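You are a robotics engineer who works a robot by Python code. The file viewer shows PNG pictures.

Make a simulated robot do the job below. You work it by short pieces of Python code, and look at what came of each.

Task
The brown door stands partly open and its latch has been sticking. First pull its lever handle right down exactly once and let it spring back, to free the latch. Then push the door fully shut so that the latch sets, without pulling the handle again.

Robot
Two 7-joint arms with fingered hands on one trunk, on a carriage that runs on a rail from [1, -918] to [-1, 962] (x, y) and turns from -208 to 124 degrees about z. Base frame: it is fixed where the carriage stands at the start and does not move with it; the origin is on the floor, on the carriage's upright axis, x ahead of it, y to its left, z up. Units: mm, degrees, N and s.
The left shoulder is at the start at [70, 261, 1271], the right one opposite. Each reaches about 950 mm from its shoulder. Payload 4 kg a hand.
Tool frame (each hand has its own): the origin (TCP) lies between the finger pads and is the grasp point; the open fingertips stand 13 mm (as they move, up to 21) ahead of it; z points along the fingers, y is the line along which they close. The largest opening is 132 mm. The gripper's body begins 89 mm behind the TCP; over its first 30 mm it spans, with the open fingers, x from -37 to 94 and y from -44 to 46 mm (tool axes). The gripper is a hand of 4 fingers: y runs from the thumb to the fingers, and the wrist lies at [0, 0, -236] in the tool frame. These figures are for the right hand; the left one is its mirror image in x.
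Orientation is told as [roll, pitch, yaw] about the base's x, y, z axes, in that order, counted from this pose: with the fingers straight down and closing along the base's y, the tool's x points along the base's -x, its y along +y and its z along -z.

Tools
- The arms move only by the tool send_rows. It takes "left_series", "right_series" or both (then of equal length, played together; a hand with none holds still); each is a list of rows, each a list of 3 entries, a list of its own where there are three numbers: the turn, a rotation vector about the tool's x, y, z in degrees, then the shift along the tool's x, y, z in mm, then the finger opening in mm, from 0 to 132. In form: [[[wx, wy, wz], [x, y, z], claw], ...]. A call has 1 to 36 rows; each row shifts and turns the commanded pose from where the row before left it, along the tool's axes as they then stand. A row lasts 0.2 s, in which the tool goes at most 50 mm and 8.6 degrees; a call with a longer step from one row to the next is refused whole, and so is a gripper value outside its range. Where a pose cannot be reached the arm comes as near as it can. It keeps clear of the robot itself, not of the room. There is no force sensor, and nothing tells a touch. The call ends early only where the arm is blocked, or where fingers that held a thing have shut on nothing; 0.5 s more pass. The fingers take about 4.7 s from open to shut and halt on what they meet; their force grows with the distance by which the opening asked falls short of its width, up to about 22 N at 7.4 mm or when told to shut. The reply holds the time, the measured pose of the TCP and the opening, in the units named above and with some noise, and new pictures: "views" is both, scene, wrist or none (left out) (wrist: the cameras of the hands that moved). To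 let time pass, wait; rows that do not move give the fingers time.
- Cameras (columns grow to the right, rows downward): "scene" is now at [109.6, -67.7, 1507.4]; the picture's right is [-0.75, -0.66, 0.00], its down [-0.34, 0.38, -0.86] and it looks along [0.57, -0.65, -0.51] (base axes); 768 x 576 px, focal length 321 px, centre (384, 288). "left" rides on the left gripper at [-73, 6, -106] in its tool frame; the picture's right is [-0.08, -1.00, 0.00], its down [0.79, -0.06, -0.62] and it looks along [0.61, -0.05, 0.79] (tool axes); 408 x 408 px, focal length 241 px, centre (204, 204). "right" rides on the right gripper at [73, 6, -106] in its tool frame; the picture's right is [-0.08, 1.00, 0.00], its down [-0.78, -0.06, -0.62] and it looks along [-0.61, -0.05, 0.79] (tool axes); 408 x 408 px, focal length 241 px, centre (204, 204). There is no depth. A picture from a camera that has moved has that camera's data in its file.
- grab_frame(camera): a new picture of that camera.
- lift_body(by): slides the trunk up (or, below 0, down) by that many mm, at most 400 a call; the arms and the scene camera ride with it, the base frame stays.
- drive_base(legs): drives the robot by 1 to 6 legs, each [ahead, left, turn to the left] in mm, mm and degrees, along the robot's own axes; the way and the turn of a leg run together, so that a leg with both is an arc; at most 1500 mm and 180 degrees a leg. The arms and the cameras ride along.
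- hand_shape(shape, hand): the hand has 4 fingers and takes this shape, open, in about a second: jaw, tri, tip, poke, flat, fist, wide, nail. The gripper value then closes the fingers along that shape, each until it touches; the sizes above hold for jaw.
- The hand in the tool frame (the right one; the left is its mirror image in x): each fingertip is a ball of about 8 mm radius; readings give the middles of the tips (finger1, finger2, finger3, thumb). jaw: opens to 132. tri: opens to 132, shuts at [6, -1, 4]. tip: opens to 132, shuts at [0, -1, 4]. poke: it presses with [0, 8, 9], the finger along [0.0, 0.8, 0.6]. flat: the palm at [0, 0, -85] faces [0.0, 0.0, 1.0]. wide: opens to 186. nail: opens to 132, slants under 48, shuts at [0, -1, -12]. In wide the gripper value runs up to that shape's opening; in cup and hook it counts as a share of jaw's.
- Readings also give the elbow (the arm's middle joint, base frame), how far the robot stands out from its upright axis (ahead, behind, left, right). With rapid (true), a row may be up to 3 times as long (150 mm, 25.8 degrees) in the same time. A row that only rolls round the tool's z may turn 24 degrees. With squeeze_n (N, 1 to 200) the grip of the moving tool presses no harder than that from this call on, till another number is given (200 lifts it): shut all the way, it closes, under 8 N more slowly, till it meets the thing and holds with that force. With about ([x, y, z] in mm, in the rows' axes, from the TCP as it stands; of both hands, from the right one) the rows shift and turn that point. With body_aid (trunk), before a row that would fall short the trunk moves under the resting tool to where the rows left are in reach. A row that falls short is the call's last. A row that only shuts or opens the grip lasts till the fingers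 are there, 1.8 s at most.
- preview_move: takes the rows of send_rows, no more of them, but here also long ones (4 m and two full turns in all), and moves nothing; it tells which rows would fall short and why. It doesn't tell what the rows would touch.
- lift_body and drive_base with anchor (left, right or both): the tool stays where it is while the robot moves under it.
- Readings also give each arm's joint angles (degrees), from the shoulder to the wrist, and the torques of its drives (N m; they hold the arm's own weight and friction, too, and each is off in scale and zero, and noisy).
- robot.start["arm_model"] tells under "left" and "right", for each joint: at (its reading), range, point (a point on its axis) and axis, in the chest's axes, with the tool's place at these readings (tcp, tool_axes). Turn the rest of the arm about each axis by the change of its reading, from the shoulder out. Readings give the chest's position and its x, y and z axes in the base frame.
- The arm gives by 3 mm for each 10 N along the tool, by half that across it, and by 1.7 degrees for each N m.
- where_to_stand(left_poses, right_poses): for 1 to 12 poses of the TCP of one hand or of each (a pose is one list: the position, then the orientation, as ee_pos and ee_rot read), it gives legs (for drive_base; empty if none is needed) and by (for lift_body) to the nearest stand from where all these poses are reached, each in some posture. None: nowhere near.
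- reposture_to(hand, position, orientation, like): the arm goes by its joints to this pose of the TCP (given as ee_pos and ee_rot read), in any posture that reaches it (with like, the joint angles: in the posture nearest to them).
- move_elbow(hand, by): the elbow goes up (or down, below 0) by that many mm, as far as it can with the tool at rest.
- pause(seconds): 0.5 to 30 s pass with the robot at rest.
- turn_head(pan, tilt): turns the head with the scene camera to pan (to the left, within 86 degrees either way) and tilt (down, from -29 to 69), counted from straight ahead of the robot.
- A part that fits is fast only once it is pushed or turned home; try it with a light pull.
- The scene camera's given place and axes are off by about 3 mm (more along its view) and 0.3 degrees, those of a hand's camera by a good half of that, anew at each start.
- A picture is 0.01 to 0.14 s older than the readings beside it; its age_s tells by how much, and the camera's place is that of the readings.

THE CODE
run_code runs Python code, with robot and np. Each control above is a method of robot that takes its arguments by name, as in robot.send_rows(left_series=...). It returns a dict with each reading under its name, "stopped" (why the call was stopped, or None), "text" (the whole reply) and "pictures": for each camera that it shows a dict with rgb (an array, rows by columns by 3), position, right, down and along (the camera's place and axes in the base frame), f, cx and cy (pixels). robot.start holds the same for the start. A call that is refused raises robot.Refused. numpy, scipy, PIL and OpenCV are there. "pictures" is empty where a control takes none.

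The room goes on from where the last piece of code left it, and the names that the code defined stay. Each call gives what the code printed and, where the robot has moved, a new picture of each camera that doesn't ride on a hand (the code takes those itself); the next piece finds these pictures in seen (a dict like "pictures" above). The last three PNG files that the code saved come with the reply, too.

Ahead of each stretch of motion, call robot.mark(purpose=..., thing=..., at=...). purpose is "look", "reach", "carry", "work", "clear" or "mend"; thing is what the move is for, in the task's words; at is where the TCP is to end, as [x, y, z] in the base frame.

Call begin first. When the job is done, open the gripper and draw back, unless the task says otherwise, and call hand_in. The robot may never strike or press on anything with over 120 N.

Request:
begin()

```text
The code runs in /workdir/runs/start0.
clock: 0.0
left_ee_pos: [552.2, -81.3, 1162.3]
left_ee_rot: [0.0, -0.1, 0.1]
left_grip_width: 131.7
left_shape: jaw
left_fingertips: [[-23.5, 73.9, 5.4], [0.6, 73.3, 4.6], [23.5, 74.5, 5.1], [0.0, -75.7, 3.6]]
left_joint angles: [109.4, -0.9, -101.0, 61.9, -67.7, 89.6, -29.1]
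left_joint torques: [24.9, 2.02, 4.45, -1.51, 1.26, 0.29, -0.46]
left_elbow: [424.6, 223.9, 1391.0]
right_ee_pos: [351.1, -433.9, 1222.5]
right_ee_rot: [-0.1, -0.1, 0.0]
right_grip_width: 132.1
right_shape: jaw
right_fingertips: [[23.2, 73.7, 6.0], [0.2, 74.4, 4.9], [-23.2, 73.9, 5.0], [1.2, -74.6, 4.3]]
right_joint angles: [14.6, 124.2, -7.5, 116.3, -56.2, 83.6, 107.7]
right_joint torques: [4.48, 16.56, 5.37, -6.26, 0.95, 0.08, 0.25]
right_elbow: [50.7, -568.3, 1478.9]
trunk travel left (down, up): [-748.0, 192.0]
robot x, y, heading: [-1.7, -2.8, 0.1]
stands out: [656.0, 219.0, 1173.0, 1128.0]
chest position: [-0.5, -0.5, 1270.0]
chest axes: [[1.0, 0.0, 0.0], [0.0, 1.0, 0.0], [0.0, 0.0, 1.0]]
head pan, tilt: [-48.7, 30.7]
at 0 s; pictures: scene
```

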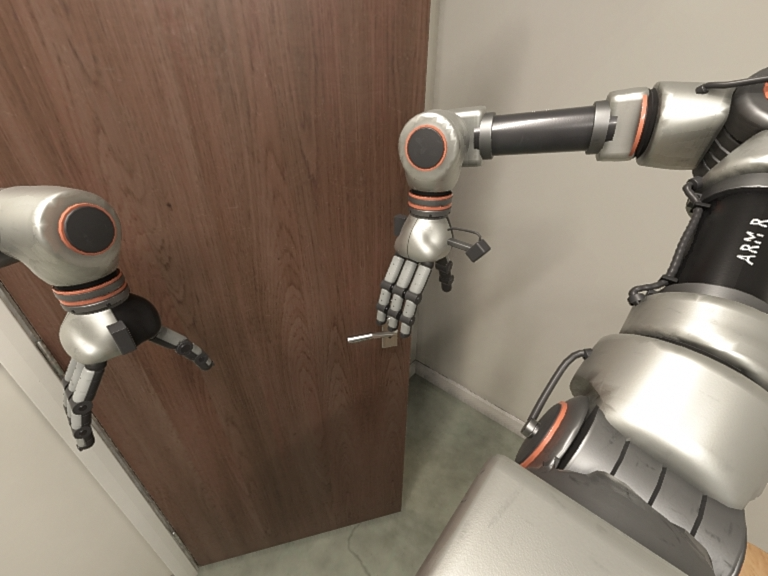

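```python
import json
from PIL import Image
s=robot.start
for k,v in s.items():
    if k not in('pictures','text'): print(k, v)
def save(p,name,scale=1,crop=None):
    im=Image.fromarray(np.asarray(p['rgb']).astype(np.uint8))
    if crop: im=im.crop(crop)
    if scale!=1: im=im.resize((int(im.width*scale),int(im.height*scale)),Image.LANCZOS)
    im.save(name)
P0=s['pictures']['scene']
print({k:v for k,v in P0.items() if k!='rgb'})
L0=robot.grab_frame(camera='left')['pictures']['left']
R0=robot.grab_frame(camera='right')['pictures']['right']
save(P0,'s0.png',2); save(L0,'l0.png',2); save(R0,'r0.png',2)
for p in (L0,R0): print({k:v for k,v in p.items() if k!='rgb'})
```

```text
stopped None
clock 0.0
left_ee_pos [552.2, -81.3, 1162.3]
left_ee_rot [0.0, -0.1, 0.1]
left_grip_width 131.7
left_shape jaw
left_fingertips [[-23.5, 73.9, 5.4], [0.6, 73.3, 4.6], [23.5, 74.5, 5.1], [0.0, -75.7, 3.6]]
left_joint angles [109.4, -0.9, -101.0, 61.9, -67.7, 89.6, -29.1]
left_joint torques [24.9, 2.02, 4.45, -1.51, 1.26, 0.29, -0.46]
left_elbow [424.6, 223.9, 1391.0]
right_ee_pos [351.1, -433.9, 1222.5]
right_ee_rot [-0.1, -0.1, 0.0]
right_grip_width 132.1
right_shape jaw
right_fingertips [[23.2, 73.7, 6.0], [0.2, 74.4, 4.9], [-23.2, 73.9, 5.0], [1.2, -74.6, 4.3]]
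right_joint angles [14.6, 124.2, -7.5, 116.3, -56.2, 83.6, 107.7]
right_joint torques [4.48, 16.56, 5.37, -6.26, 0.95, 0.08, 0.25]
right_elbow [50.7, -568.3, 1478.9]
trunk travel left (down, up) [-748.0, 192.0]
robot x, y, heading [-1.7, -2.8, 0.1]
stands out [656.0, 219.0, 1173.0, 1128.0]
chest position [-0.5, -0.5, 1270.0]
chest axes [[1.0, 0.0, 0.0], [0.0, 1.0, 0.0], [0.0, 0.0, 1.0]]
head pan, tilt [-48.7, 30.7]
arm_model {'left': {'at': [109.41, -0.85, -101.02, 61.93, -67.66, 89.58, -29.11], 'range': [[-66.0, 170.0], [-23.0, 147.0], [-147.0, 147.0], [2.0, 144.0], [-164.0, 164.0], [-115.0, 115.0], [-172.0, 172.0]], 'point': [[70.0, 187.9, 0.0], [70.0, 261.0, 0.0], [175.4, 259.3, 37.2], [422.9, 224.7, 118.0], [499.8, 146.5, 129.2], [552.9, -81.3, 127.7], [552.9, -81.3, 72.7]], 'axis': [[0.0, -1.0, 0.0], [-0.3324, 0.0, 0.9431], [-0.943, 0.0149, -0.3324], [0.329, 0.1911, -0.9248], [-0.4877, 0.873, 0.0069], [0.873, 0.4877, 0.0003], [-0.0004, 0.0002, 1.0]], 'slides': [False, False, False, False, False, False, False], 'tcp': [553.0, -81.3, -108.7], 'tool_axes': [[-1.0, -0.0014, -0.0004], [-0.0014, 1.0, -0.0002], [0.0004, -0.0002, -1.0]]}, 'right': {'at': [14.55, 124.25, -7.47, 116.33, -56.2, 83.58, 107.67], 'range': [[-66.0, 170.0], [-23.0, 147.0], [-147.0, 147.0], [2.0, 144.0], [-164.0, 164.0], [-115.0, 115.0], [-172.0, 172.0]], 'point': [[70.0, -188.0, 0.0], [70.0, -261.1, 0.0], [54.2, -353.5, 60.9], [48.2, -571.3, 207.5], [158.1, -563.7, 213.0], [351.3, -434.4, 187.9], [351.3, -434.4, 132.9]], 'axis': [[0.0, -1.0, 0.0], [-0.9679, 0.0, -0.2512], [-0.1414, -0.8266, 0.5447], [-0.08, 0.5579, 0.826], [0.947, 0.3011, -0.1116], [-0.303, 0.953, 0.0004], [0.0001, 0.0004, -1.0]], 'slides': [False, False, False, False, False, False, False], 'tcp': [351.3, -434.3, -48.4], 'tool_axes':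 [[-1.0, 0.0006, -0.0001], [0.0006, 1.0, 0.0004], [0.0001, 0.0004, -1.0]]}}
{'position': array([ 109.6,  -67.7, 1507.4]), 'right': array([-0.7508, -0.6606,  0.    ]), 'down': array([-0.3369,  0.3829, -0.8602]), 'along': array([ 0.5682, -0.6458, -0.51  ]), 'f': 320.9, 'cx': 384.0, 'cy': 288.0, 'age_s': 0.031}
{'position': array([ 624.6,  -75.5, 1266.7]), 'right': array([ 7.82e-02, -9.97e-01,  2.00e-04]), 'down': array([-0.785 , -0.0615,  0.6164]), 'along': array([-0.6145, -0.0482, -0.7875]), 'f': 241.4, 'cx': 204.0, 'cy': 204.0, 'age_s': 0.031}
{'position': array([ 279.7, -429.4, 1329.5]), 'right': array([7.84e-02, 9.97e-01, 9.00e-04]), 'down': array([ 0.7845, -0.0622,  0.6171]), 'along': array([ 0.6152, -0.0476, -0.7869]), 'f': 241.4, 'cx': 204.0, 'cy': 204.0, 'age_s': 0.04}
at 0 s; pictures: s0.png, l0.png, r0.png
```

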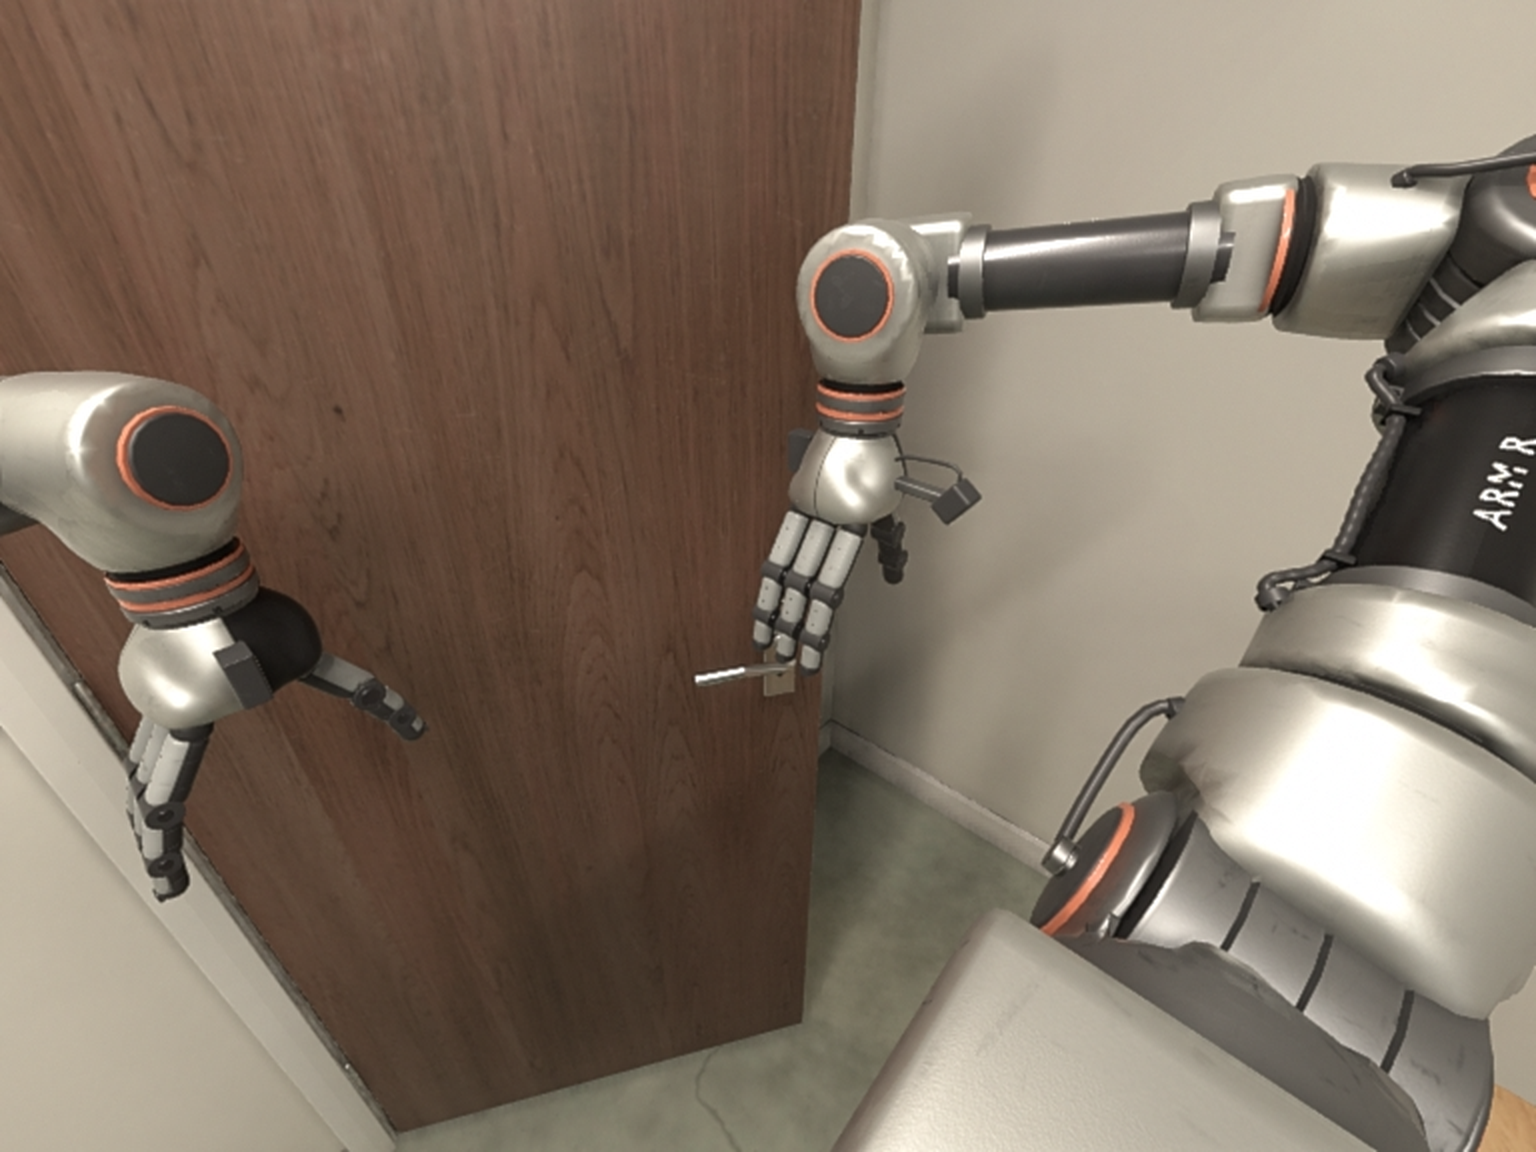

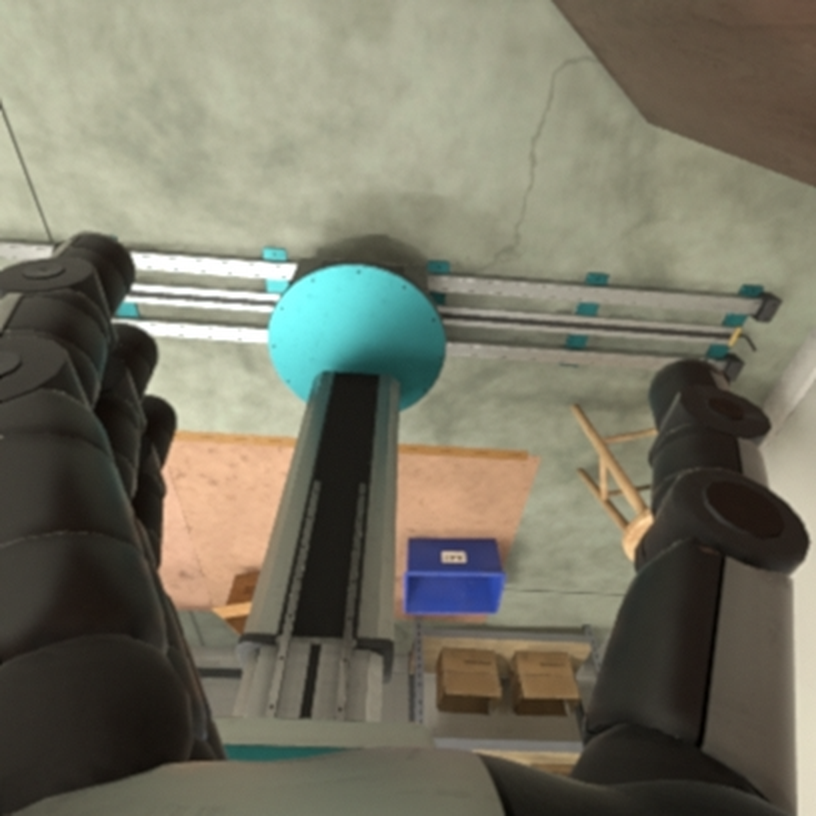

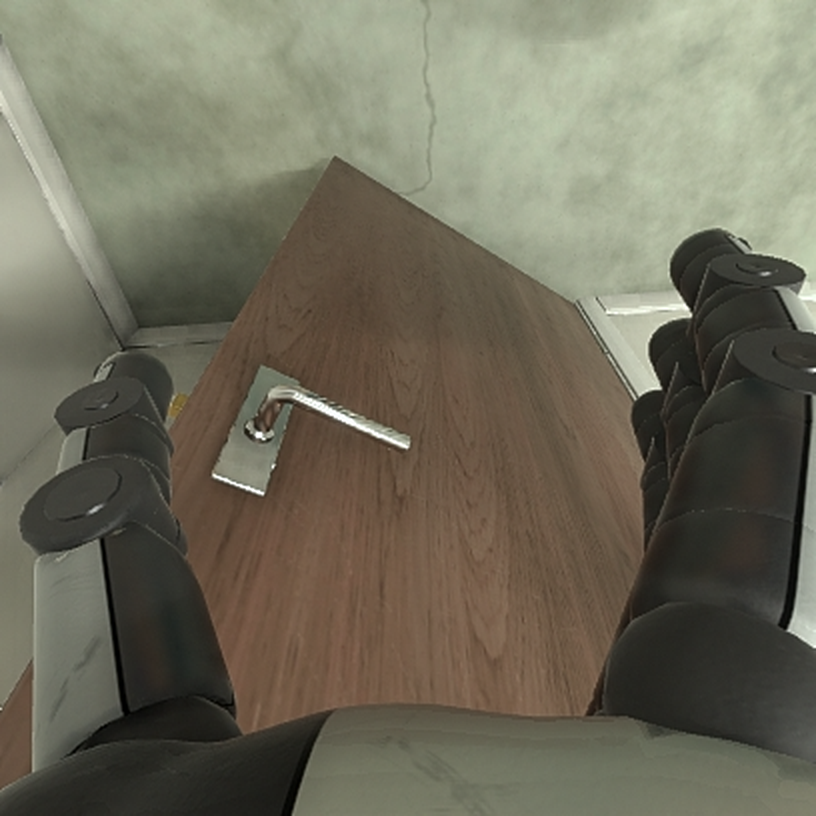

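```python
def ray(p,u,v):
    d=np.array(p['along'])+np.array(p['right'])*(u-p['cx'])/p['f']+np.array(p['down'])*(v-p['cy'])/p['f']
    return np.array(p['position'],float), d/np.linalg.norm(d)
def onz(p,u,v,z=0):
    o,d=ray(p,u,v); return o+d*(z-o[2])/d[2]
def tri(*obs):
    A=np.zeros((3,3));b=np.zeros(3);rs=[]
    for p,u,v in obs:
        o,d=ray(p,u,v);M=np.eye(3)-np.outer(d,d);A+=M;b+=M@o;rs.append((o,M))
    x=np.linalg.solve(A,b)
    return x.round(1),[round(np.linalg.norm(M@(x-o)),1) for o,M in rs]
def proj(p,X):
    d=np.array(X,float)-p['position'];z=d@p['along']
    return np.array([p['cx']+p['f']*(d@p['right'])/z,p['cy']+p['f']*(d@p['down'])/z])
save(P0,'a.png',12,(335,305,425,365))
save(R0,'b.png',8,(95,170,220,260))
print('door free corner',onz(P0,401.5,511,8),onz(R0,167.5,78,8),onz(L0,324,61,8), tri((P0,401.5,511),(R0,167.5,78),(L0,324,61)))
print('hinge corner',onz(P0,198.5,566.5,8),onz(R0,288,152,8),tri((P0,198.5,566.5),(R0,288,152)))
print('tip',tri((P0,348,340.5),(R0,205,221.5)))
print('room corner',onz(P0,415,373),onz(R0,66,174))
```

```text
door free corner [ 506.36958203 -630.41648928    8.        ] [ 510.69244883 -627.04344794    8.        ] [ 503.80178507 -629.61098884    8.        ] (array([ 505.6, -625.4,   19.3]), [np.float64(2.4), np.float64(3.0), np.float64(1.1)])
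hinge corner [956.61290799  13.89081019   8.        ] [960.18725281  20.03818781   8.        ] (array([948.7,  13.3,  26.1]), [np.float64(2.0), np.float64(2.0)])
tip (array([ 558.3, -449.4, 1020.3]), [np.float64(1.2), np.float64(1.2)])
room corner [ 9.39925954e+02 -1.31021712e+03 -2.27373675e-13] [ 1007.2787086  -1367.66159417     0.        ]
at 0 s; pictures: a.png, b.png
```

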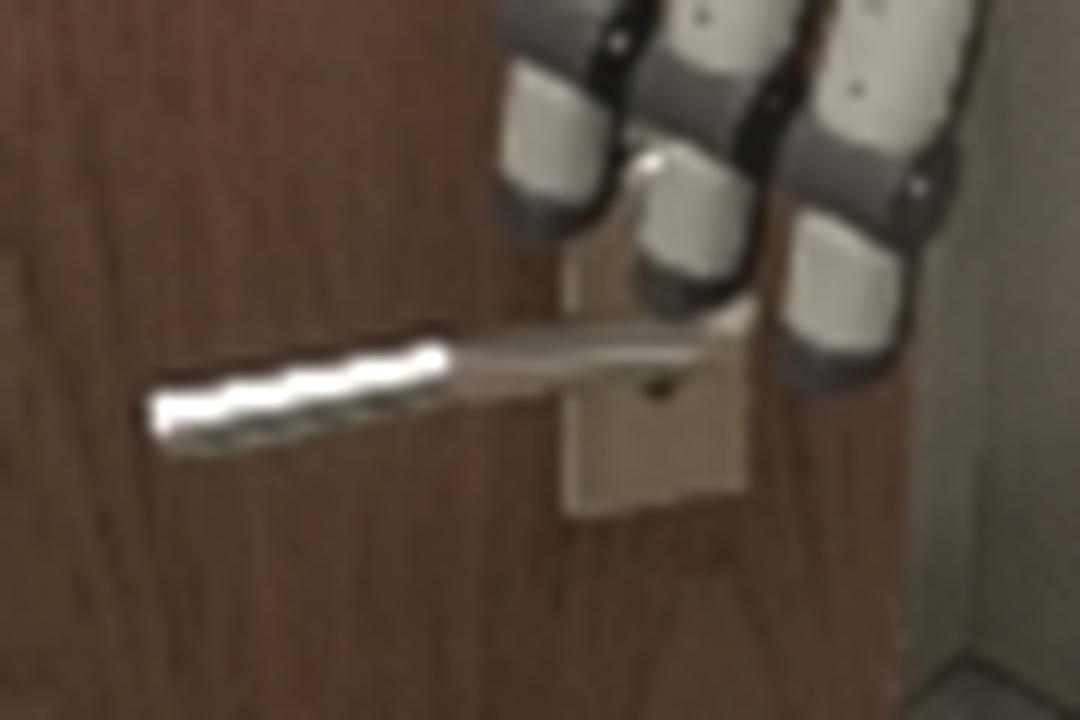

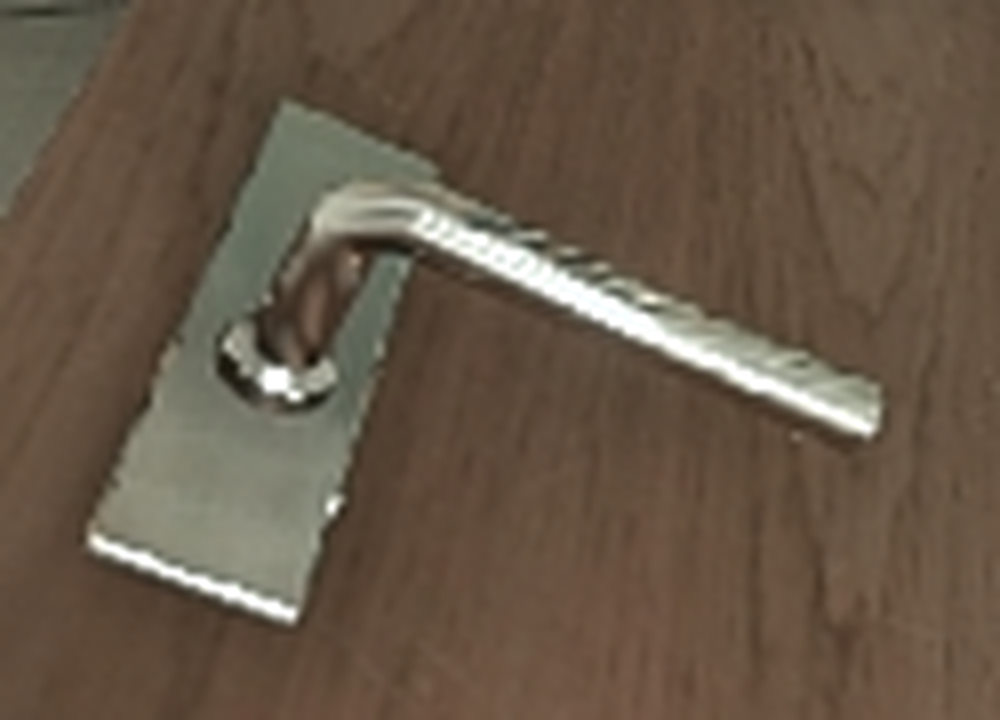

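```python
np.set_printoptions(suppress=True,precision=2)
A=lambda x,y:(335+x/12,305+y/12)
B=lambda x,y:(95+x/8,170+y/8)
print('plate bl',tri((P0,*A(567,518)),(R0,*B(440,165))))
print('plate br',tri((P0,*A(747,489)),(R0,*B(285,99))))
print('tip',tri((P0,*A(155,425)),(R0,*B(878,408))))
print('bend',tri((P0,*A(735,335)),(R0,*B(335,205))))
F=np.array([506,-627,0.]);H=np.array([952,15,0.])
u=(H-F)/np.linalg.norm(H-F); n=np.array([-u[1],u[0],0]) # n toward robot
print(u,n,np.linalg.norm(H-F),np.degrees(np.arctan2(u[0],u[1])))
def onplane(p,uu,vv,off=0):
    o,d=ray(p,uu,vv); t=((F+n*off-o)@n)/(d@n); return o+d*t
def dc(X): X=np.array(X)-F; return np.array([X@u,X@n,X[2]])
for nm,xy in dict(pbl=(440,165),pbr=(285,99),ptr=(88,537),ptl=(297,615),rose=(277,362)).items():
    print(nm,dc(onplane(R0,*B(*xy),6)))
for nm,xy in dict(pbl=(567,518),pbr=(747,489)).items():
    print(nm,dc(onplane(P0,*A(*xy),6)))
for X in [tri((P0,*A(567,518)),(R0,*B(440,165)))[0],tri((P0,*A(747,489)),(R0,*B(285,99)))[0],tri((P0,*A(155,425)),(R0,*B(878,408)))[0]]:
    print(dc(X))
for xy in [(878,408),(880,380),(872,438),(650,305),(430,215),(335,205),(310,300),(277,362)]:
    print(xy,dc(onz(R0,*B(*xy),1020)))
save(P0,'a.png',4,(360,0,560,200))
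save(R0,'b.png',6,(30,120,160,250))
save(P0,'c.png',4,(0,300,260,576))
```

```text
plate bl (array([ 549.5, -559.8,  928.5]), [np.float64(0.7), np.float64(0.7)])
plate br (array([ 525.5, -593.2,  929.6]), [np.float64(1.4), np.float64(1.4)])
tip (array([ 558.6, -449.8, 1019.5]), [np.float64(0.6), np.float64(0.6)])
bend (array([ 502.1, -557.4, 1008.3]), [np.float64(2.1), np.float64(2.1)])
[0.57 0.82 0.  ] [-0.82  0.57  0.  ] 781.716060983782 34.787865067652895
pbl [ 79.77   6.   933.99]
pbr [ 39.68   6.   935.  ]
ptr [  38.72    6.   1081.96]
ptl [  78.78    6.   1082.71]
rose [  59.33    6.   1021.08]
pbl [ 80.31   6.   930.83]
pbr [ 38.58   6.   930.6 ]
[ 80.01   2.62 928.5 ]
[ 38.88   3.27 929.6 ]
[ 175.54   57.9  1019.5 ]
(878, 408) [ 175.76   57.67 1020.  ]
(880, 380) [ 172.07   64.81 1020.  ]
(872, 438) [ 179.09   49.41 1020.  ]
(650, 305) [ 120.63   58.63 1020.  ]
(430, 215) [  72.59   57.32 1020.  ]
(335, 205) [  55.38   50.13 1020.  ]
(310, 300) [  59.56   24.55 1020.  ]
(277, 362) [  59.42    4.97 1020.  ]
at 0 s; pictures: a.png, b.png, c.png
```

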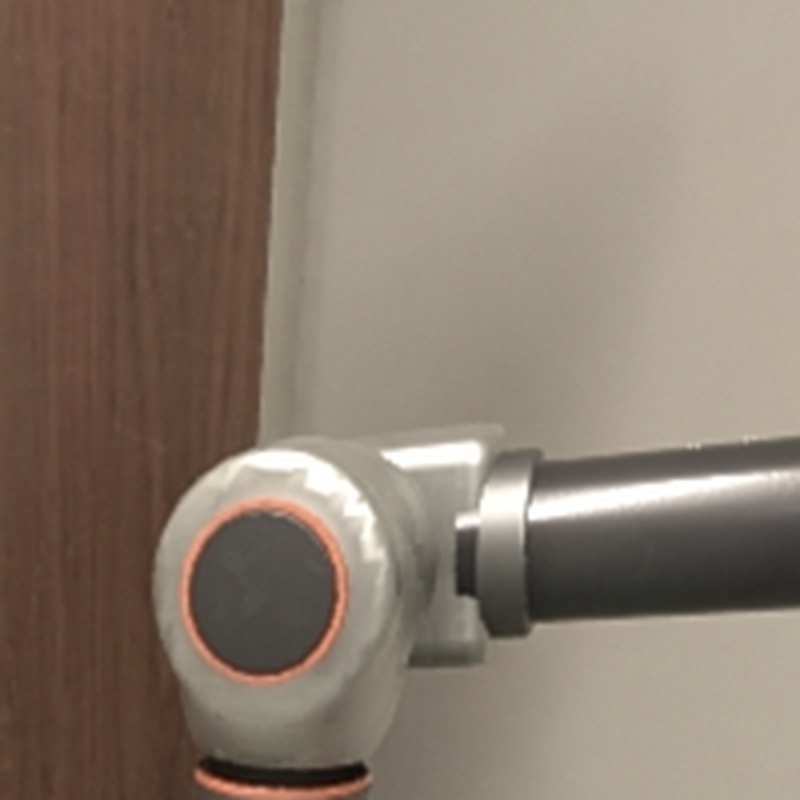

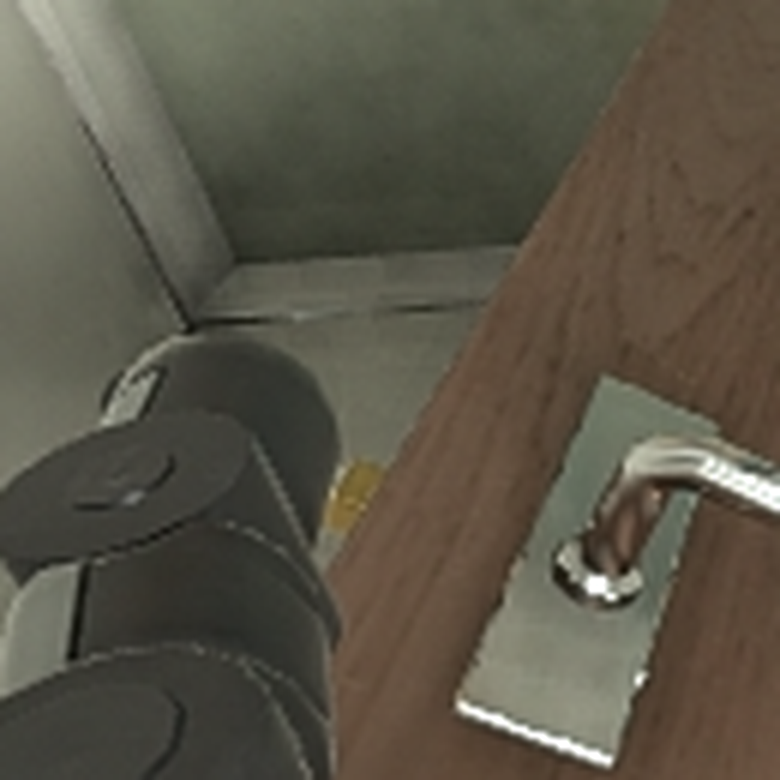

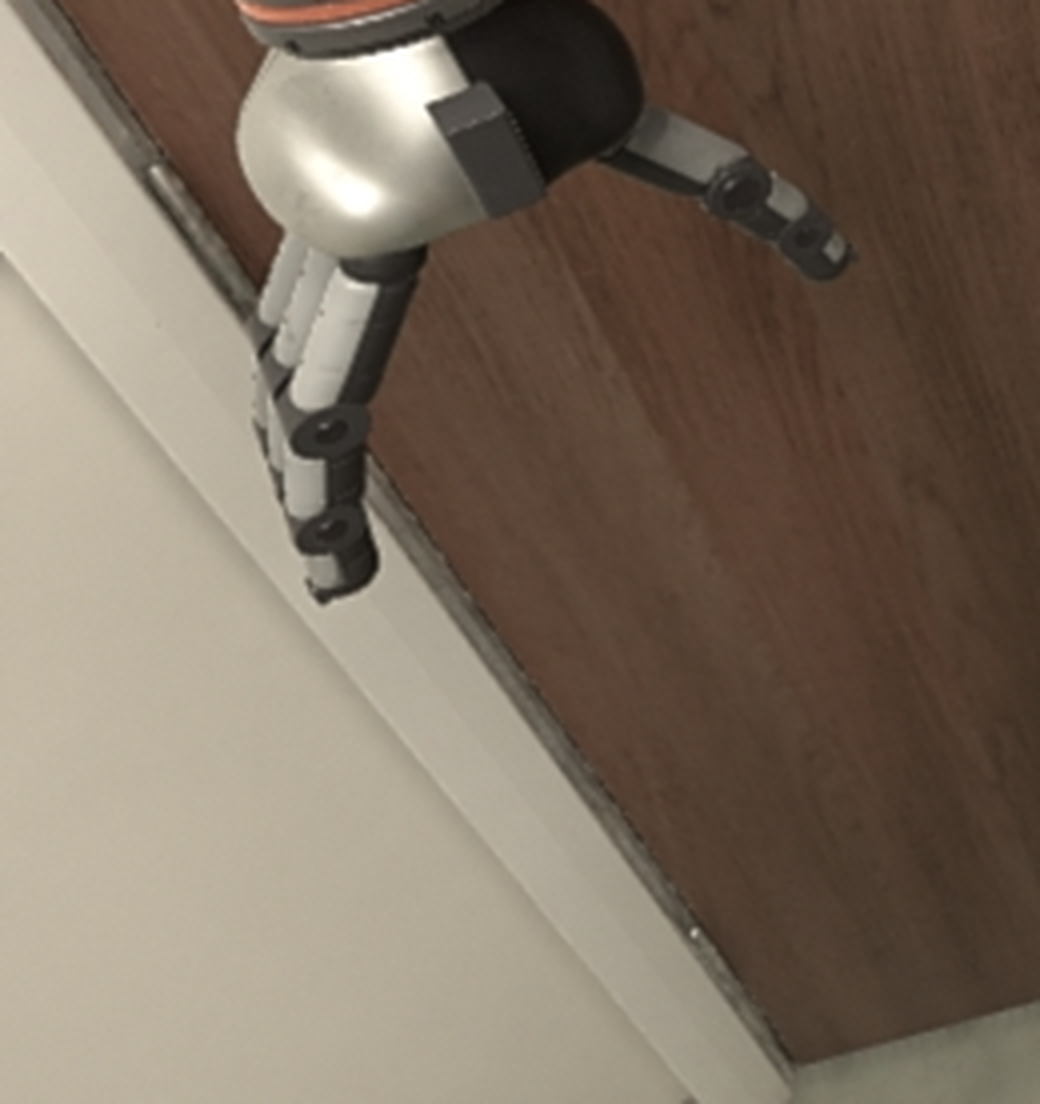

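```python
print('yellow',dc(onplane(R0,89,202,-20)))
for uv in [(69.2,163.7),(116.7,160.7),(300,147.5),(335,145.5),(405,143)]:
    print(uv,onz(R0,*uv,0))
print('hinges',onplane(P0,39,342,6),onplane(P0,55,364,6),onplane(P0,173.5,533.5,6))
print('side wall',onz(P0,415,373),onz(P0,522,437),onz(R0,0,15),onz(R0,69.2,163.7))
save(R0,'b.png',8,(260,120,408,220))
from scipy.spatial.transform import Rotation as Rot, Slerp
R00=np.diag([-1.,1,-1])
def rpy2R(r): return Rot.from_euler('xyz',r,degrees=True).as_matrix()@R00
def R2rpy(R): return Rot.from_matrix(R@R00.T).as_euler('xyz',degrees=True)
def rot(ax,deg): return Rot.from_rotvec(np.array(ax,float)/np.linalg.norm(ax)*np.radians(deg)).as_matrix()
Z=np.array([0,0,1.])
def D(a,b,c): return F+a*u+b*n+c*Z
Rg=np.column_stack([u,Z,-n])
print(np.linalg.det(Rg),R2rpy(Rg))
piv=D(59.5,57.7,1020)
def lever_pose(a,r=80,deep=5,R=Rg):
    Q=rot(n,a)
    return piv+Q@(u*r)-n*deep, Q@R
print(lever_pose(45)[0])
poses=[list(lever_pose(a)[0])+list(R2rpy(lever_pose(a)[1])) for a in (0,25,50,65)]
poses=[[float(x) for x in p] for p in poses]
print(robot.where_to_stand(right_poses=poses)['text'])
Rc=np.column_stack([[0,1,0],[0,0,1],[1,0,0]])
for y in (-400,-500,-600):
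    print(y,robot.where_to_stand(right_poses=poses+[[975,y,1200]+[float(x) for x in R2rpy(Rc)]])['text'])
```

```text
yellow [  -9.51  -20.   1000.37]
(69.2, 163.7) [  937.35 -1316.23     0.  ]
(116.7, 160.7) [  940.27 -1017.22    -0.  ]
(300, 147.5) [940.56  89.63   0.  ]
(335, 145.5) [943.96 292.93   0.  ]
(405, 143) [960.25 697.13   0.  ]
hinges [ 943.87   13.81 1093.17] [ 943.49   13.26 1034.36] [945.43  16.06 291.5 ]
side wall [  939.93 -1310.22    -0.  ] [  256.95 -1314.35     0.  ] [  211.42 -1309.7     -0.  ] [  937.35 -1316.23     0.  ]
1.0 [  90.      0.   -124.79]
[ 528.94 -501.61  963.43]
legs: []
by: 0.0
-400 legs: [[0.0, 0.0, 30.0]]
by: 0.0
-500 legs: [[0.2, -148.6, 0.0], [0.0, 0.0, 30.0]]
by: 0.0
-600 legs: [[0.3, -223.6, 0.0], [0.0, 0.0, 30.0]]
by: 0.0
at 0 s; pictures: scene, b.png
```

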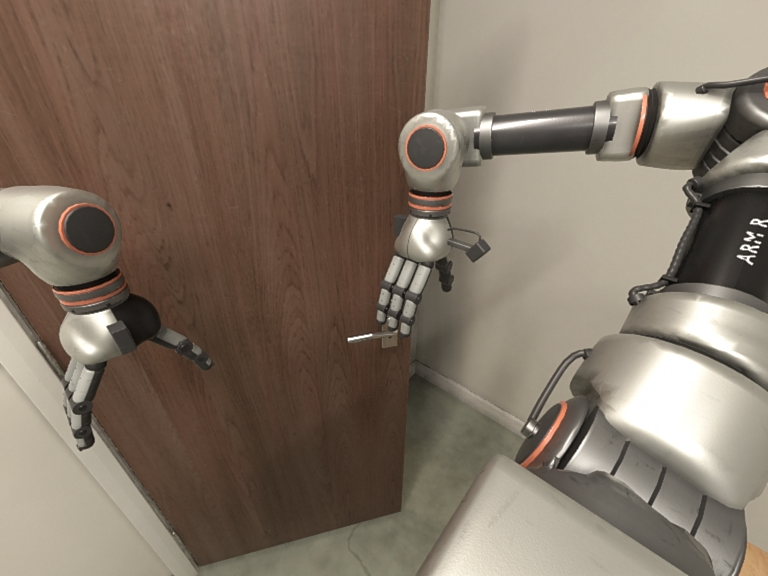

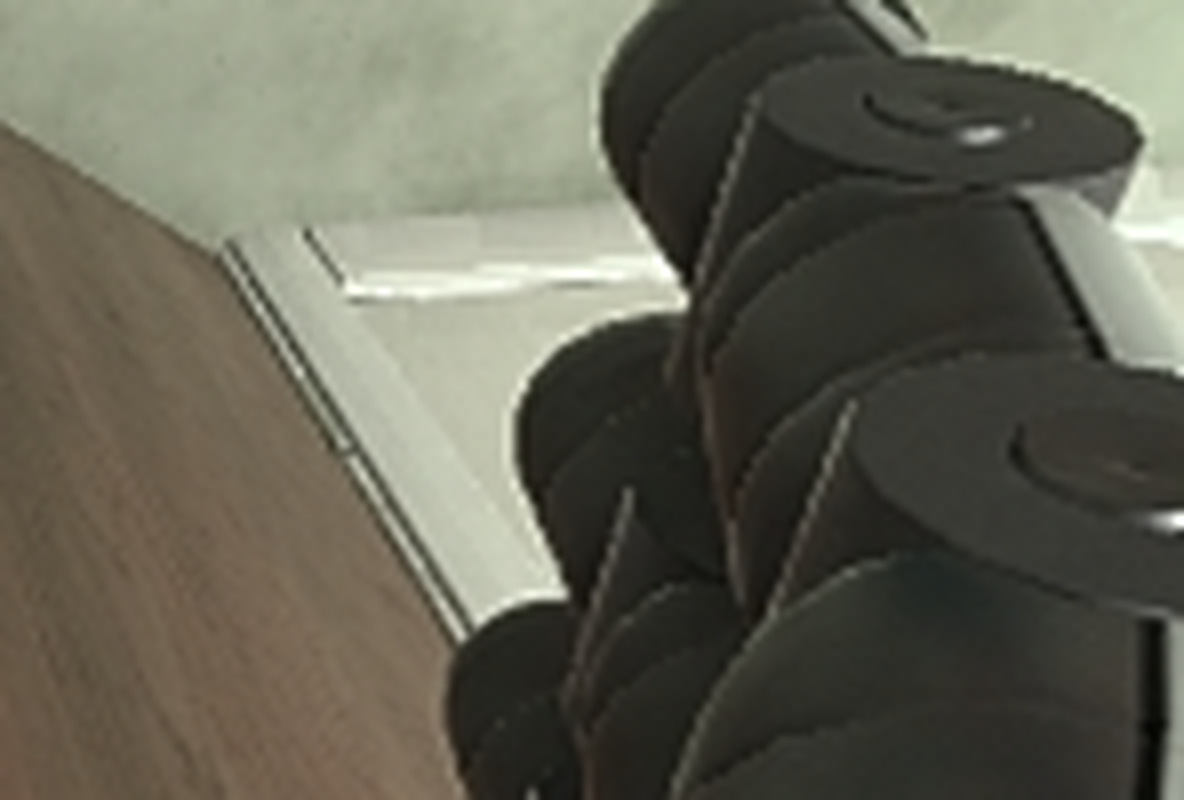

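```python
AM=s['arm_model']['right']
def fk(q,AM=AM):
    R=np.eye(3);t=np.zeros(3);pts=[];axs=[]
    for i in range(7):
        p=np.array(AM['point'][i]);a=np.array(AM['axis'][i])
        pts.append(R@p+t);axs.append(R@a)
        Q=rot(a,q[i]-AM['at'][i]); t=t+R@(p-Q@p); R=R@Q
    return R@np.array(AM['tcp'])+t, R@np.array(AM['tool_axes']).T, np.array(pts),np.array(axs)
def jac(q):
    p,R,pts,axs=fk(q)
    return np.vstack([np.cross(axs,(p-pts)/1000).T,axs.T])
def rows_from(p0,R0_,path):
    rows=[];p=np.array(p0,float);R=R0_
    for (p1,R1,g) in path:
        w=Rot.from_matrix(R.T@R1).as_rotvec(degrees=True); d=R.T@(p1-p)
        rows.append([[float(x) for x in w],[float(x) for x in d],float(g)]);p=p1;R=R1
    return rows
def stat(rows): print(len(rows),'rows, max turn',max(np.linalg.norm(r[0]) for r in rows),'max step',max(np.linalg.norm(r[1]) for r in rows))
def ease(t,a=0.2):
    v=1/(1-a)
    return v*t*t/(2*a) if t<a else (1-v*(1-t)**2/(2*a) if t>1-a else v*(t-a/2))
def seg(p0,Ra,p1,Rb,N,g0,g1,ctrl=None,a=0.15):
    sl=Slerp([0,1],Rot.from_matrix([Ra,Rb]));out=[]
    for i in range(1,N+1):
        t=min(1,max(0,ease(i/N,a)))
        p=(1-t)*p0+t*p1 if ctrl is None else (1-t)**2*p0+2*t*(1-t)*ctrl+t*t*p1
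        out.append((p,sl(t).as_matrix(),g0+(g1-g0)*i/N))
    return out
def track(q,path,chest=np.array([0,0,1270.]),hd=0):
    q=np.array(q,float);out=[];C=rot(Z,hd)
    for p,R,g in path:
        p=C.T@(p-chest);R=C.T@R
        for it in range(30):
            pp,RR,_,_=fk(q);e=np.r_[(p-pp)/1000,Rot.from_matrix(R@RR.T).as_rotvec()]
            J=jac(q);q+=np.degrees(J.T@np.linalg.solve(J@J.T+1e-4*np.eye(6),e))
        out.append(q.copy())
    return np.array(out)
p0=np.array(s['right_ee_pos']);Rs=rpy2R(s['right_ee_rot'])
for tilt in (0,15,30):
    Rt=rot(u,tilt)@Rg
    print('tilt',tilt,Rt[:,2])
    pg,_=lever_pose(0)
    pre=pg-Rt[:,2]*70
    path=seg(p0,Rs,pre,Rt,22,132,60)+seg(pre,Rt,pg,Rt,3,60,60)+[(*lever_pose(a,R=Rt),60) for a in np.arange(8,65,8)]
    rows=rows_from(p0,Rs,path);stat(rows)
    print(robot.preview_move(right_series=rows)['text'])
    print(track(s['right_joint angles'],path)[[5,10,15,21,24,28,32]].round(0))
```

```text
tilt 0 [ 0.82 -0.57  0.  ]
33 rows, max turn 8.000000000000007 max step 27.45098039215693
right hand would fall short: row 14, 15, 16, 17, 18, 19, 20, 21 (row 14: joint 4, 7 at its end (1 is at the shoulder); short by 13.0 mm and 8.0 degrees; another posture of the arm reaches the last pose; with body_aid the robot looks for a place from which the rows are in reach)
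right fingertips at the last pose, as now bent (base frame): [[564.0, -459.0, 960.0], [558.0, -467.0, 981.0], [553.0, -476.0, 1001.0], [481.0, -577.0, 915.0]]
[[  39.  120.  -35.  126.  -67.   59.  129.]
 [  46.  120.  -52.  140. -117.   30.  193.]
 [  68.   96.  -92.  153. -188.   72.  259.]
 [  58.   69.  -98.  141. -212.  111.  285.]
 [  62.   71.  -95.  131. -206.   99.  288.]
 [  62.   68. -103.  126. -209.  100.  262.]
 [  63.   69. -111.  123. -212.   99.  237.]]
tilt 15 [ 0.79 -0.55 -0.26]
33 rows, max turn 8.000000000000004 max step 27.450980392156858
right hand would fall short: row 14, 15, 16, 17, 18, 19, 20, 21 (row 14: joint 2, 4 at its end (1 is at the shoulder); short by 12.0 mm and 7.0 degrees; another posture of the arm reaches the last pose; with body_aid the robot looks for a place from which the rows are in reach)
right fingertips at the last pose, as now bent (base frame): [[578.0, -473.0, 957.0], [572.0, -482.0, 978.0], [566.0, -490.0, 999.0], [466.0, -565.0, 915.0]]
[[  33.  120.  -28.  125.  -66.   62.  132.]
 [  33.  122.  -39.  137. -102.   33.  188.]
 [  44.   98.  -53.  149. -158.   69.  252.]
 [  38.   74.  -59.  145. -188.  101.  274.]
 [  39.   74.  -59.  133. -186.   89.  275.]
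 [  40.   68.  -67.  127. -194.   98.  247.]
 [  41.   66.  -76.  122. -202.  104.  223.]]
tilt 30 [ 0.71 -0.49 -0.5 ]
33 rows, max turn 8.000000000000007 max step 27.45098039215694
right hand would fall short: row 12, 13, 14, 15, 16, 17, 18, 19 (row 12: joint 2, 7 at its end (1 is at the shoulder); short by 6.0 mm and 4.0 degrees; another posture of the arm reaches the last pose; with body_aid the robot looks for a place from which the rows are in reach)
right fingertips at the last pose, as now bent (base frame): [[588.0, -489.0, 954.0], [582.0, -497.0, 975.0], [576.0, -506.0, 995.0], [454.0, -549.0, 918.0]]
[[  26.  121.  -23.  122.  -64.   65.  133.]
 [  23.  125.  -30.  132.  -87.   37.  181.]
 [  15.  103.  -16.  141. -134.   64.  246.]
 [  15.   70.  -15.  142. -163.   98.  257.]
 [  14.   68.  -18.  130. -166.   87.  254.]
 [  23.   60.  -34.  125. -183.  103.  229.]
 [  27.   57.  -49.  119. -200.  112.  208.]]
at 0 s; pictures: scene
```

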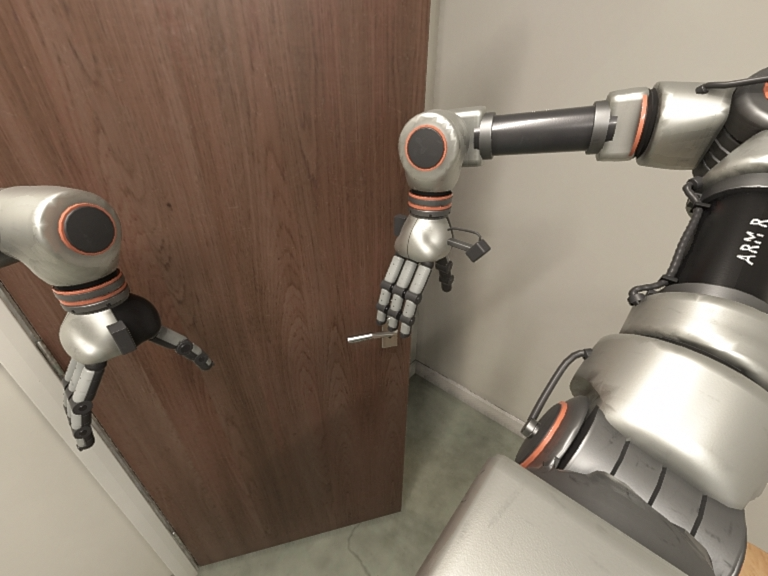

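```python
from scipy.optimize import least_squares
lim=np.array(AM['range'])
CH=np.array([-.5,-.5,1270.])
def ik(p,R,q0,chest=CH,hd=0,fix=None,w=1e-3):
    C=rot(Z,hd);p=C.T@(p-chest);R=C.T@R
    def f(q):
        pp,RR,_,_=fk(q)
        e=np.r_[(p-pp),Rot.from_matrix(R@RR.T).as_rotvec(degrees=True)*5,w*(q-q0)]
        if fix: e=np.r_[e,0.2*(q[fix[0]]-fix[1])]
        return e
    r=least_squares(f,np.clip(q0,lim[:,0]+1,lim[:,1]-1),bounds=(lim[:,0],lim[:,1]))
    return r.x,np.linalg.norm(r.fun[:6])
qs=np.array(s['right_joint angles'])
for tilt in (0,15,30):
    Rt=rot(u,tilt)@Rg;pg,_=lever_pose(0);pre=pg-Rt[:,2]*70
    for j2 in (20,45,70):
        q,e=ik(pre,Rt,np.array([0,j2,0,120,0,-60,60.]),fix=(1,j2))
        print(tilt,j2,q.round(0),round(e,2),'elbow',(fk(q)[2][3]+CH).round(0))
        path=seg(pre,Rt,pg,Rt,3,60,60)+[(*lever_pose(a,R=Rt),60) for a in np.arange(8,65,8)]
        print(track(q,path)[[2,6,10]].round(0))
```

```text
0 20 [-20.  20.  -7. 123. -66. -53.  77.] 0.0 elbow [ -20. -385.  929.]
[[-11.  23.  -5. 115. -59. -50.  77.]
 [-14.  31. -10. 109. -64. -53.  60.]
 [-18.  39. -12. 106. -66. -55.  41.]]
0 45 [-14.  45. -27. 124. -60. -76.  93.] 0.0 elbow [  31. -515.  998.]
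[[ -7.  47. -24. 116. -54. -70.  94.]
 [ -6.  52. -32. 110. -56. -72.  74.]
 [ -8.  58. -37. 107. -57. -74.  53.]]
0 70 [  42.   68.  -99.  126.  -43. -106.  120.] 0.02 elbow [ 176. -596. 1142.]
[[  46.   70.  -96.  118.  -38.  -95.  122.]
 [  47.   69. -103.  113.  -39.  -96.   97.]
 [  47.   70. -109.  109.  -41.  -95.   72.]]
15 20 [-12.  20.  -9. 135. -40. -71.  52.] 0.0 elbow [  27. -384.  920.]
[[ -6.  23.  -6. 125. -35. -65.  54.]
 [ -7.  29. -14. 116. -46. -70.  42.]
 [ -9.  36. -20. 108. -55. -74.  28.]]
15 45 [ -9.  45. -24. 136. -38. -84.  76.] 0.0 elbow [  54. -516.  997.]
[[ -5.  47. -21. 125. -32. -76.  79.]
 [  0.  49. -34. 117. -38. -84.  60.]
 [  2.  53. -43. 110. -44. -89.  42.]]
15 70 [ 18.  70. -63. 138. -29. -98. 104.] 0.0 elbow [ 131. -602. 1128.]
[[  21.   71.  -61.  127.  -24.  -87.  107.]
 [  25.   65.  -69.  119.  -27.  -95.   80.]
 [  27.   64.  -78.  112.  -32. -100.   57.]]
30 20 [  2.  20.  -7. 141. -22. -95.  39.] 0.0 elbow [ 111. -385.  920.]
[[  2.  21.  -3. 129. -18. -84.  41.]
 [  3.  28. -17. 118. -34. -90.  32.]
 [  2.  34. -27. 106. -46. -93.  22.]]
30 45 [  1.  45. -19. 142. -13. -99.  66.] 0.0 elbow [ 104. -518. 1000.]
[[   2.   46.  -17.  131.  -11.  -87.   67.]
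 [  10.   47.  -36.  120.  -22.  -99.   53.]
 [  14.   49.  -49.  109.  -32. -105.   38.]]
30 70 [ 11.  67. -39. 144.  -5. -99.  91.] 0.31 elbow [ 125. -596. 1113.]
[[  12.   66.  -38.  132.   -4.  -87.   91.]
 [  22.   58.  -54.  122.  -13. -102.   67.]
 [  26.   56.  -67.  111.  -22. -110.   48.]]
at 0 s; pictures: none, as the robot has not moved
```

```python
handpts=np.array([[x,y,z] for x in(-35,35) for y in (82,) for z in (13,-40)]+[[0,-85,13],[0,-85,-30],[94,6,-106],[-40,46,-100],[40,46,-100],[-40,-46,-100],[40,-46,-100]],float)
lefts=np.array([[552,-81-76,1158],[552,-81-60,1210],[552,-81-30,1260],[552,-81,1330],[552,-81,1398]],float)
def report(q0,q1):
    pa=fk(q0)[0]+CH;pb=fk(q1)[0]+CH;e=(pb-pa)/np.linalg.norm(pb-pa)
    for t in np.linspace(0,1,11):
        p,R,pts,_=fk(q0+(q1-q0)*t);p=p+CH;hp=p+handpts@R.T
        d=p-pa
        print(round(t,1),p.round(0),'door',round(min(dc(x)[1] for x in hp)),'left',round(min(np.linalg.norm(hp-l,axis=1).min() for l in lefts)),'offline',round(np.linalg.norm(d-e*(d@e))))
for tilt,j2 in((0,45),(10,40)):
    Rt=rot(u,tilt)@Rg;pg,_=lever_pose(0);pre=pg-Rt[:,2]*80
    q,e=ik(pre,Rt,np.array([0,j2,0,120,0,-60,60.]),fix=(1,j2));print(q,pre)
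    report(qs,q)
    path=[(fk(qs+(q-qs)*ease(i/24,.15))[0]+CH,fk(qs+(q-qs)*ease(i/24,.15))[1],132-3*i) for i in range(1,25)]
    rows=rows_from(p0,Rs,path);stat(rows)
    r=robot.preview_move(right_series=rows);print(r)
```

```text
[-14.57  45.   -27.46 125.11 -61.16 -77.19  92.76] [ 476.61 -436.72 1020.  ]
0.0 [ 351. -435. 1222.] door 178 left 262 offline 0
0.1 [ 406. -399. 1180.] door 155 left 197 offline 44
0.2 [ 455. -361. 1153.] door 140 left 146 offline 91
0.3 [ 496. -329. 1140.] door 128 left 115 offline 134
0.4 [ 530. -310. 1136.] door 114 left 91 offline 166
0.5 [ 556. -306. 1136.] door 99 left 79 offline 183
0.6 [ 571. -318. 1132.] door 84 left 96 offline 182
0.7 [ 572. -344. 1120.] door 73 left 128 offline 163
0.8 [ 559. -377. 1097.] door 70 left 169 offline 126
0.9 [ 527. -410. 1063.] door 84 left 194 offline 70
1.0 [ 477. -437. 1020.] door 120 left 222 offline 0
24 rows, max turn 8.462599167890437 max step 34.89393065813483
{'stopped': None, 'text': 'every row is in reach\nright fingertips at the last pose, as now bent (base frame): [[494.0, -421.0, 1094.0], [481.0, -440.0, 1094.0], [468.0, -459.0, 1094.0], [480.0, -439.0, 945.0]]', 'every row is in reach': '', 'right fingertips at the last pose, as now bent (base frame)': [[494.0, -421.0, 1094.0], [481.0, -440.0, 1094.0], [468.0, -459.0, 1094.0], [480.0, -439.0, 945.0]], 'pictures': {}}
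[-13.84  40.   -21.73 133.55 -47.39 -78.39  76.88] [ 477.61 -437.42 1033.89]
0.0 [ 351. -435. 1222.] door 178 left 262 offline 0
0.1 [ 403. -387. 1182.] door 162 left 192 offline 53
0.2 [ 447. -338. 1163.] door 154 left 138 offline 109
0.3 [ 485. -298. 1161.] door 149 left 104 offline 158
0.4 [ 518. -276. 1170.] door 140 left 96 offline 194
0.5 [ 543. -276. 1180.] door 123 left 77 offline 211
0.6 [ 561. -295. 1182.] door 102 left 93 offline 207
0.7 [ 566. -330. 1169.] door 84 left 132 offline 183
0.8 [ 556. -372. 1139.] door 78 left 154 offline 140
0.9 [ 527. -411. 1092.] door 86 left 173 offline 78
1.0 [ 478. -437. 1034.] door 104 left 205 offline 0
24 rows, max turn 8.992618221207163 max step 36.01241040766176
{'stopped': None, 'text': 'every row is in reach\nright fingertips at the last pose, as now bent (base frame): [[505.0, -429.0, 1106.0], [492.0, -448.0, 1106.0], [479.0, -467.0, 1106.0], [470.0, -432.0, 959.0]]', 'every row is in reach': '', 'right fingertips at the last pose, as now bent (base frame)': [[505.0, -429.0, 1106.0], [492.0, -448.0, 1106.0], [479.0, -467.0, 1106.0], [470.0, -432.0, 959.0]], 'pictures': {}}
at 0 s; pictures: scene
```

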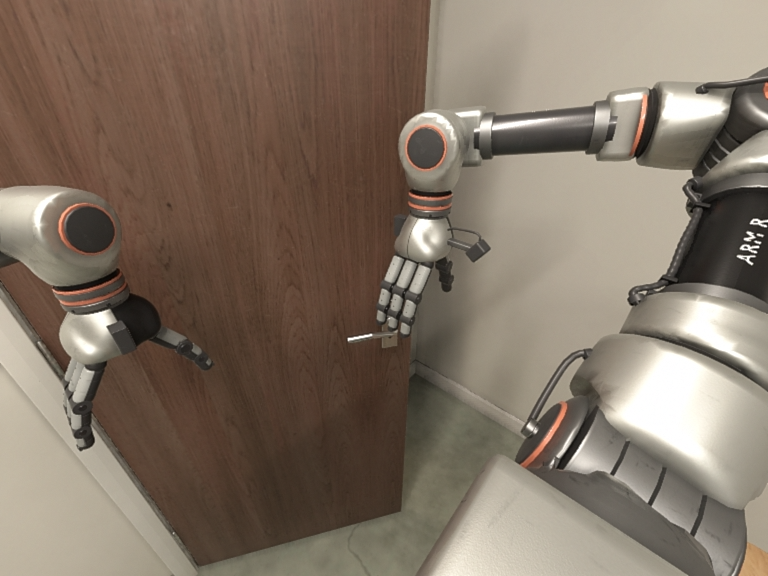

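```python
pg,_=lever_pose(0);pre=pg+n*75
q,e=ik(pre,Rg,np.array([0,45,0,120,0,-60,60.]),fix=(1,45))
N=25
path=[]
for i in range(1,N+1):
    t=ease(i/N,.15);qq=qs+(q-qs)*t
    p,R,_,_=fk(qq);p=p+CH+(1-t)*(p0-fk(qs)[0]-CH)
    path.append((p,R,132-(132-52)*min(1,i/18)))
lev=np.array([D(a,57.7,1020) for a in range(60,177,4)])
print([round(np.linalg.norm(lev-(p+R@np.array([0,-g/2-10,4])),axis=1).min()) for p,R,g in path])
rowsA=rows_from(p0,Rs,path);stat(rowsA)
full=path+[(pg,Rg,52)]+[(*lever_pose(a),52) for a in (15,30,45,60,70)]
print(robot.preview_move(right_series=rows_from(p0,Rs,full))['text'])
```

```text
[242, 227, 206, 183, 163, 147, 134, 127, 127, 131, 136, 140, 142, 140, 135, 125, 112, 95, 74, 52, 39, 48, 61, 72, 75]
25 rows, max turn 8.122994490088699 max step 33.03139786276186
every row is in reach
right fingertips at the last pose, as now bent (base frame): [[560.0, -465.0, 948.0], [556.0, -471.0, 970.0], [551.0, -478.0, 991.0], [475.0, -586.0, 919.0]]
at 0 s; pictures: scene
```

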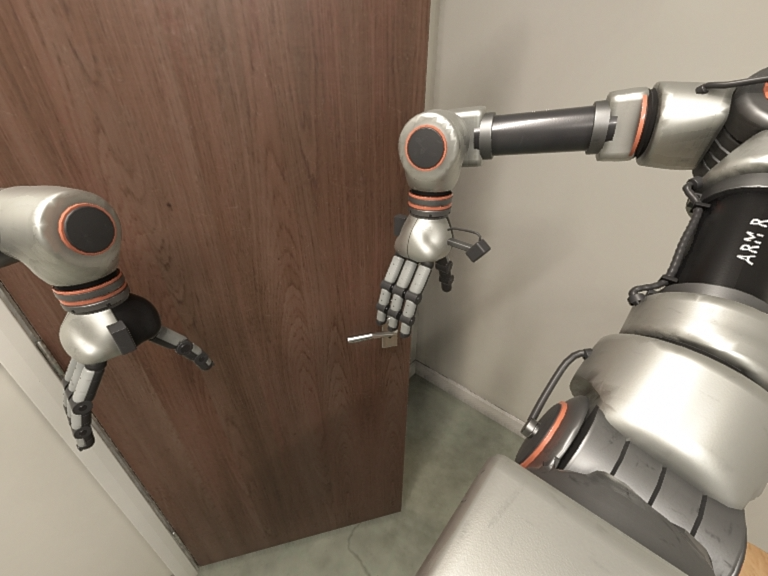

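```python
path2=[]
for i,(p,R,g) in enumerate(path):
    t=ease((i+1)/N,.15)
    path2.append((p+n*22*np.sin(np.pi*min(1,t)**2),R,g))
rowsA=rows_from(p0,Rs,path2);stat(rowsA)
full=path2+[(pg,Rg,52)]+[(*lever_pose(a),52) for a in (15,30,45,60,70)]
tx=robot.preview_move(right_series=rows_from(p0,Rs,full))['text'];print(tx)
def show(r):
    for k in ('stopped','clock','right_ee_pos','right_ee_rot','right_grip_width','right_fingertips','right_joint angles','right_joint torques','right_elbow','chest position'): print(k,r.get(k))
if tx.startswith('every row'):
    robot.mark(purpose='reach',thing='lever handle',at=[float(x) for x in pg])
    r1=robot.send_rows(right_series=rowsA,views='both');show(r1)
    cp,cR=path2[-1][0],path2[-1][1]
    P1=r1['pictures']['scene'];R1=r1['pictures']['right']
    save(R1,'r1.png',2);save(P1,'a.png',6,(300,280,480,420))
```

```text
25 rows, max turn 8.122994490088699 max step 32.815126711087565
right hand would fall short: row 13, 14 (row 13: the arm can't take that pose from this posture; short by 8.0 mm and 8.0 degrees; another posture of the arm reaches the last pose; with body_aid the robot looks for a place from which the rows are in reach)
right fingertips at the last pose, as now bent (base frame): [[560.0, -465.0, 948.0], [556.0, -471.0, 970.0], [551.0, -478.0, 991.0], [475.0, -585.0, 919.0]]
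at 0 s; pictures: scene
```

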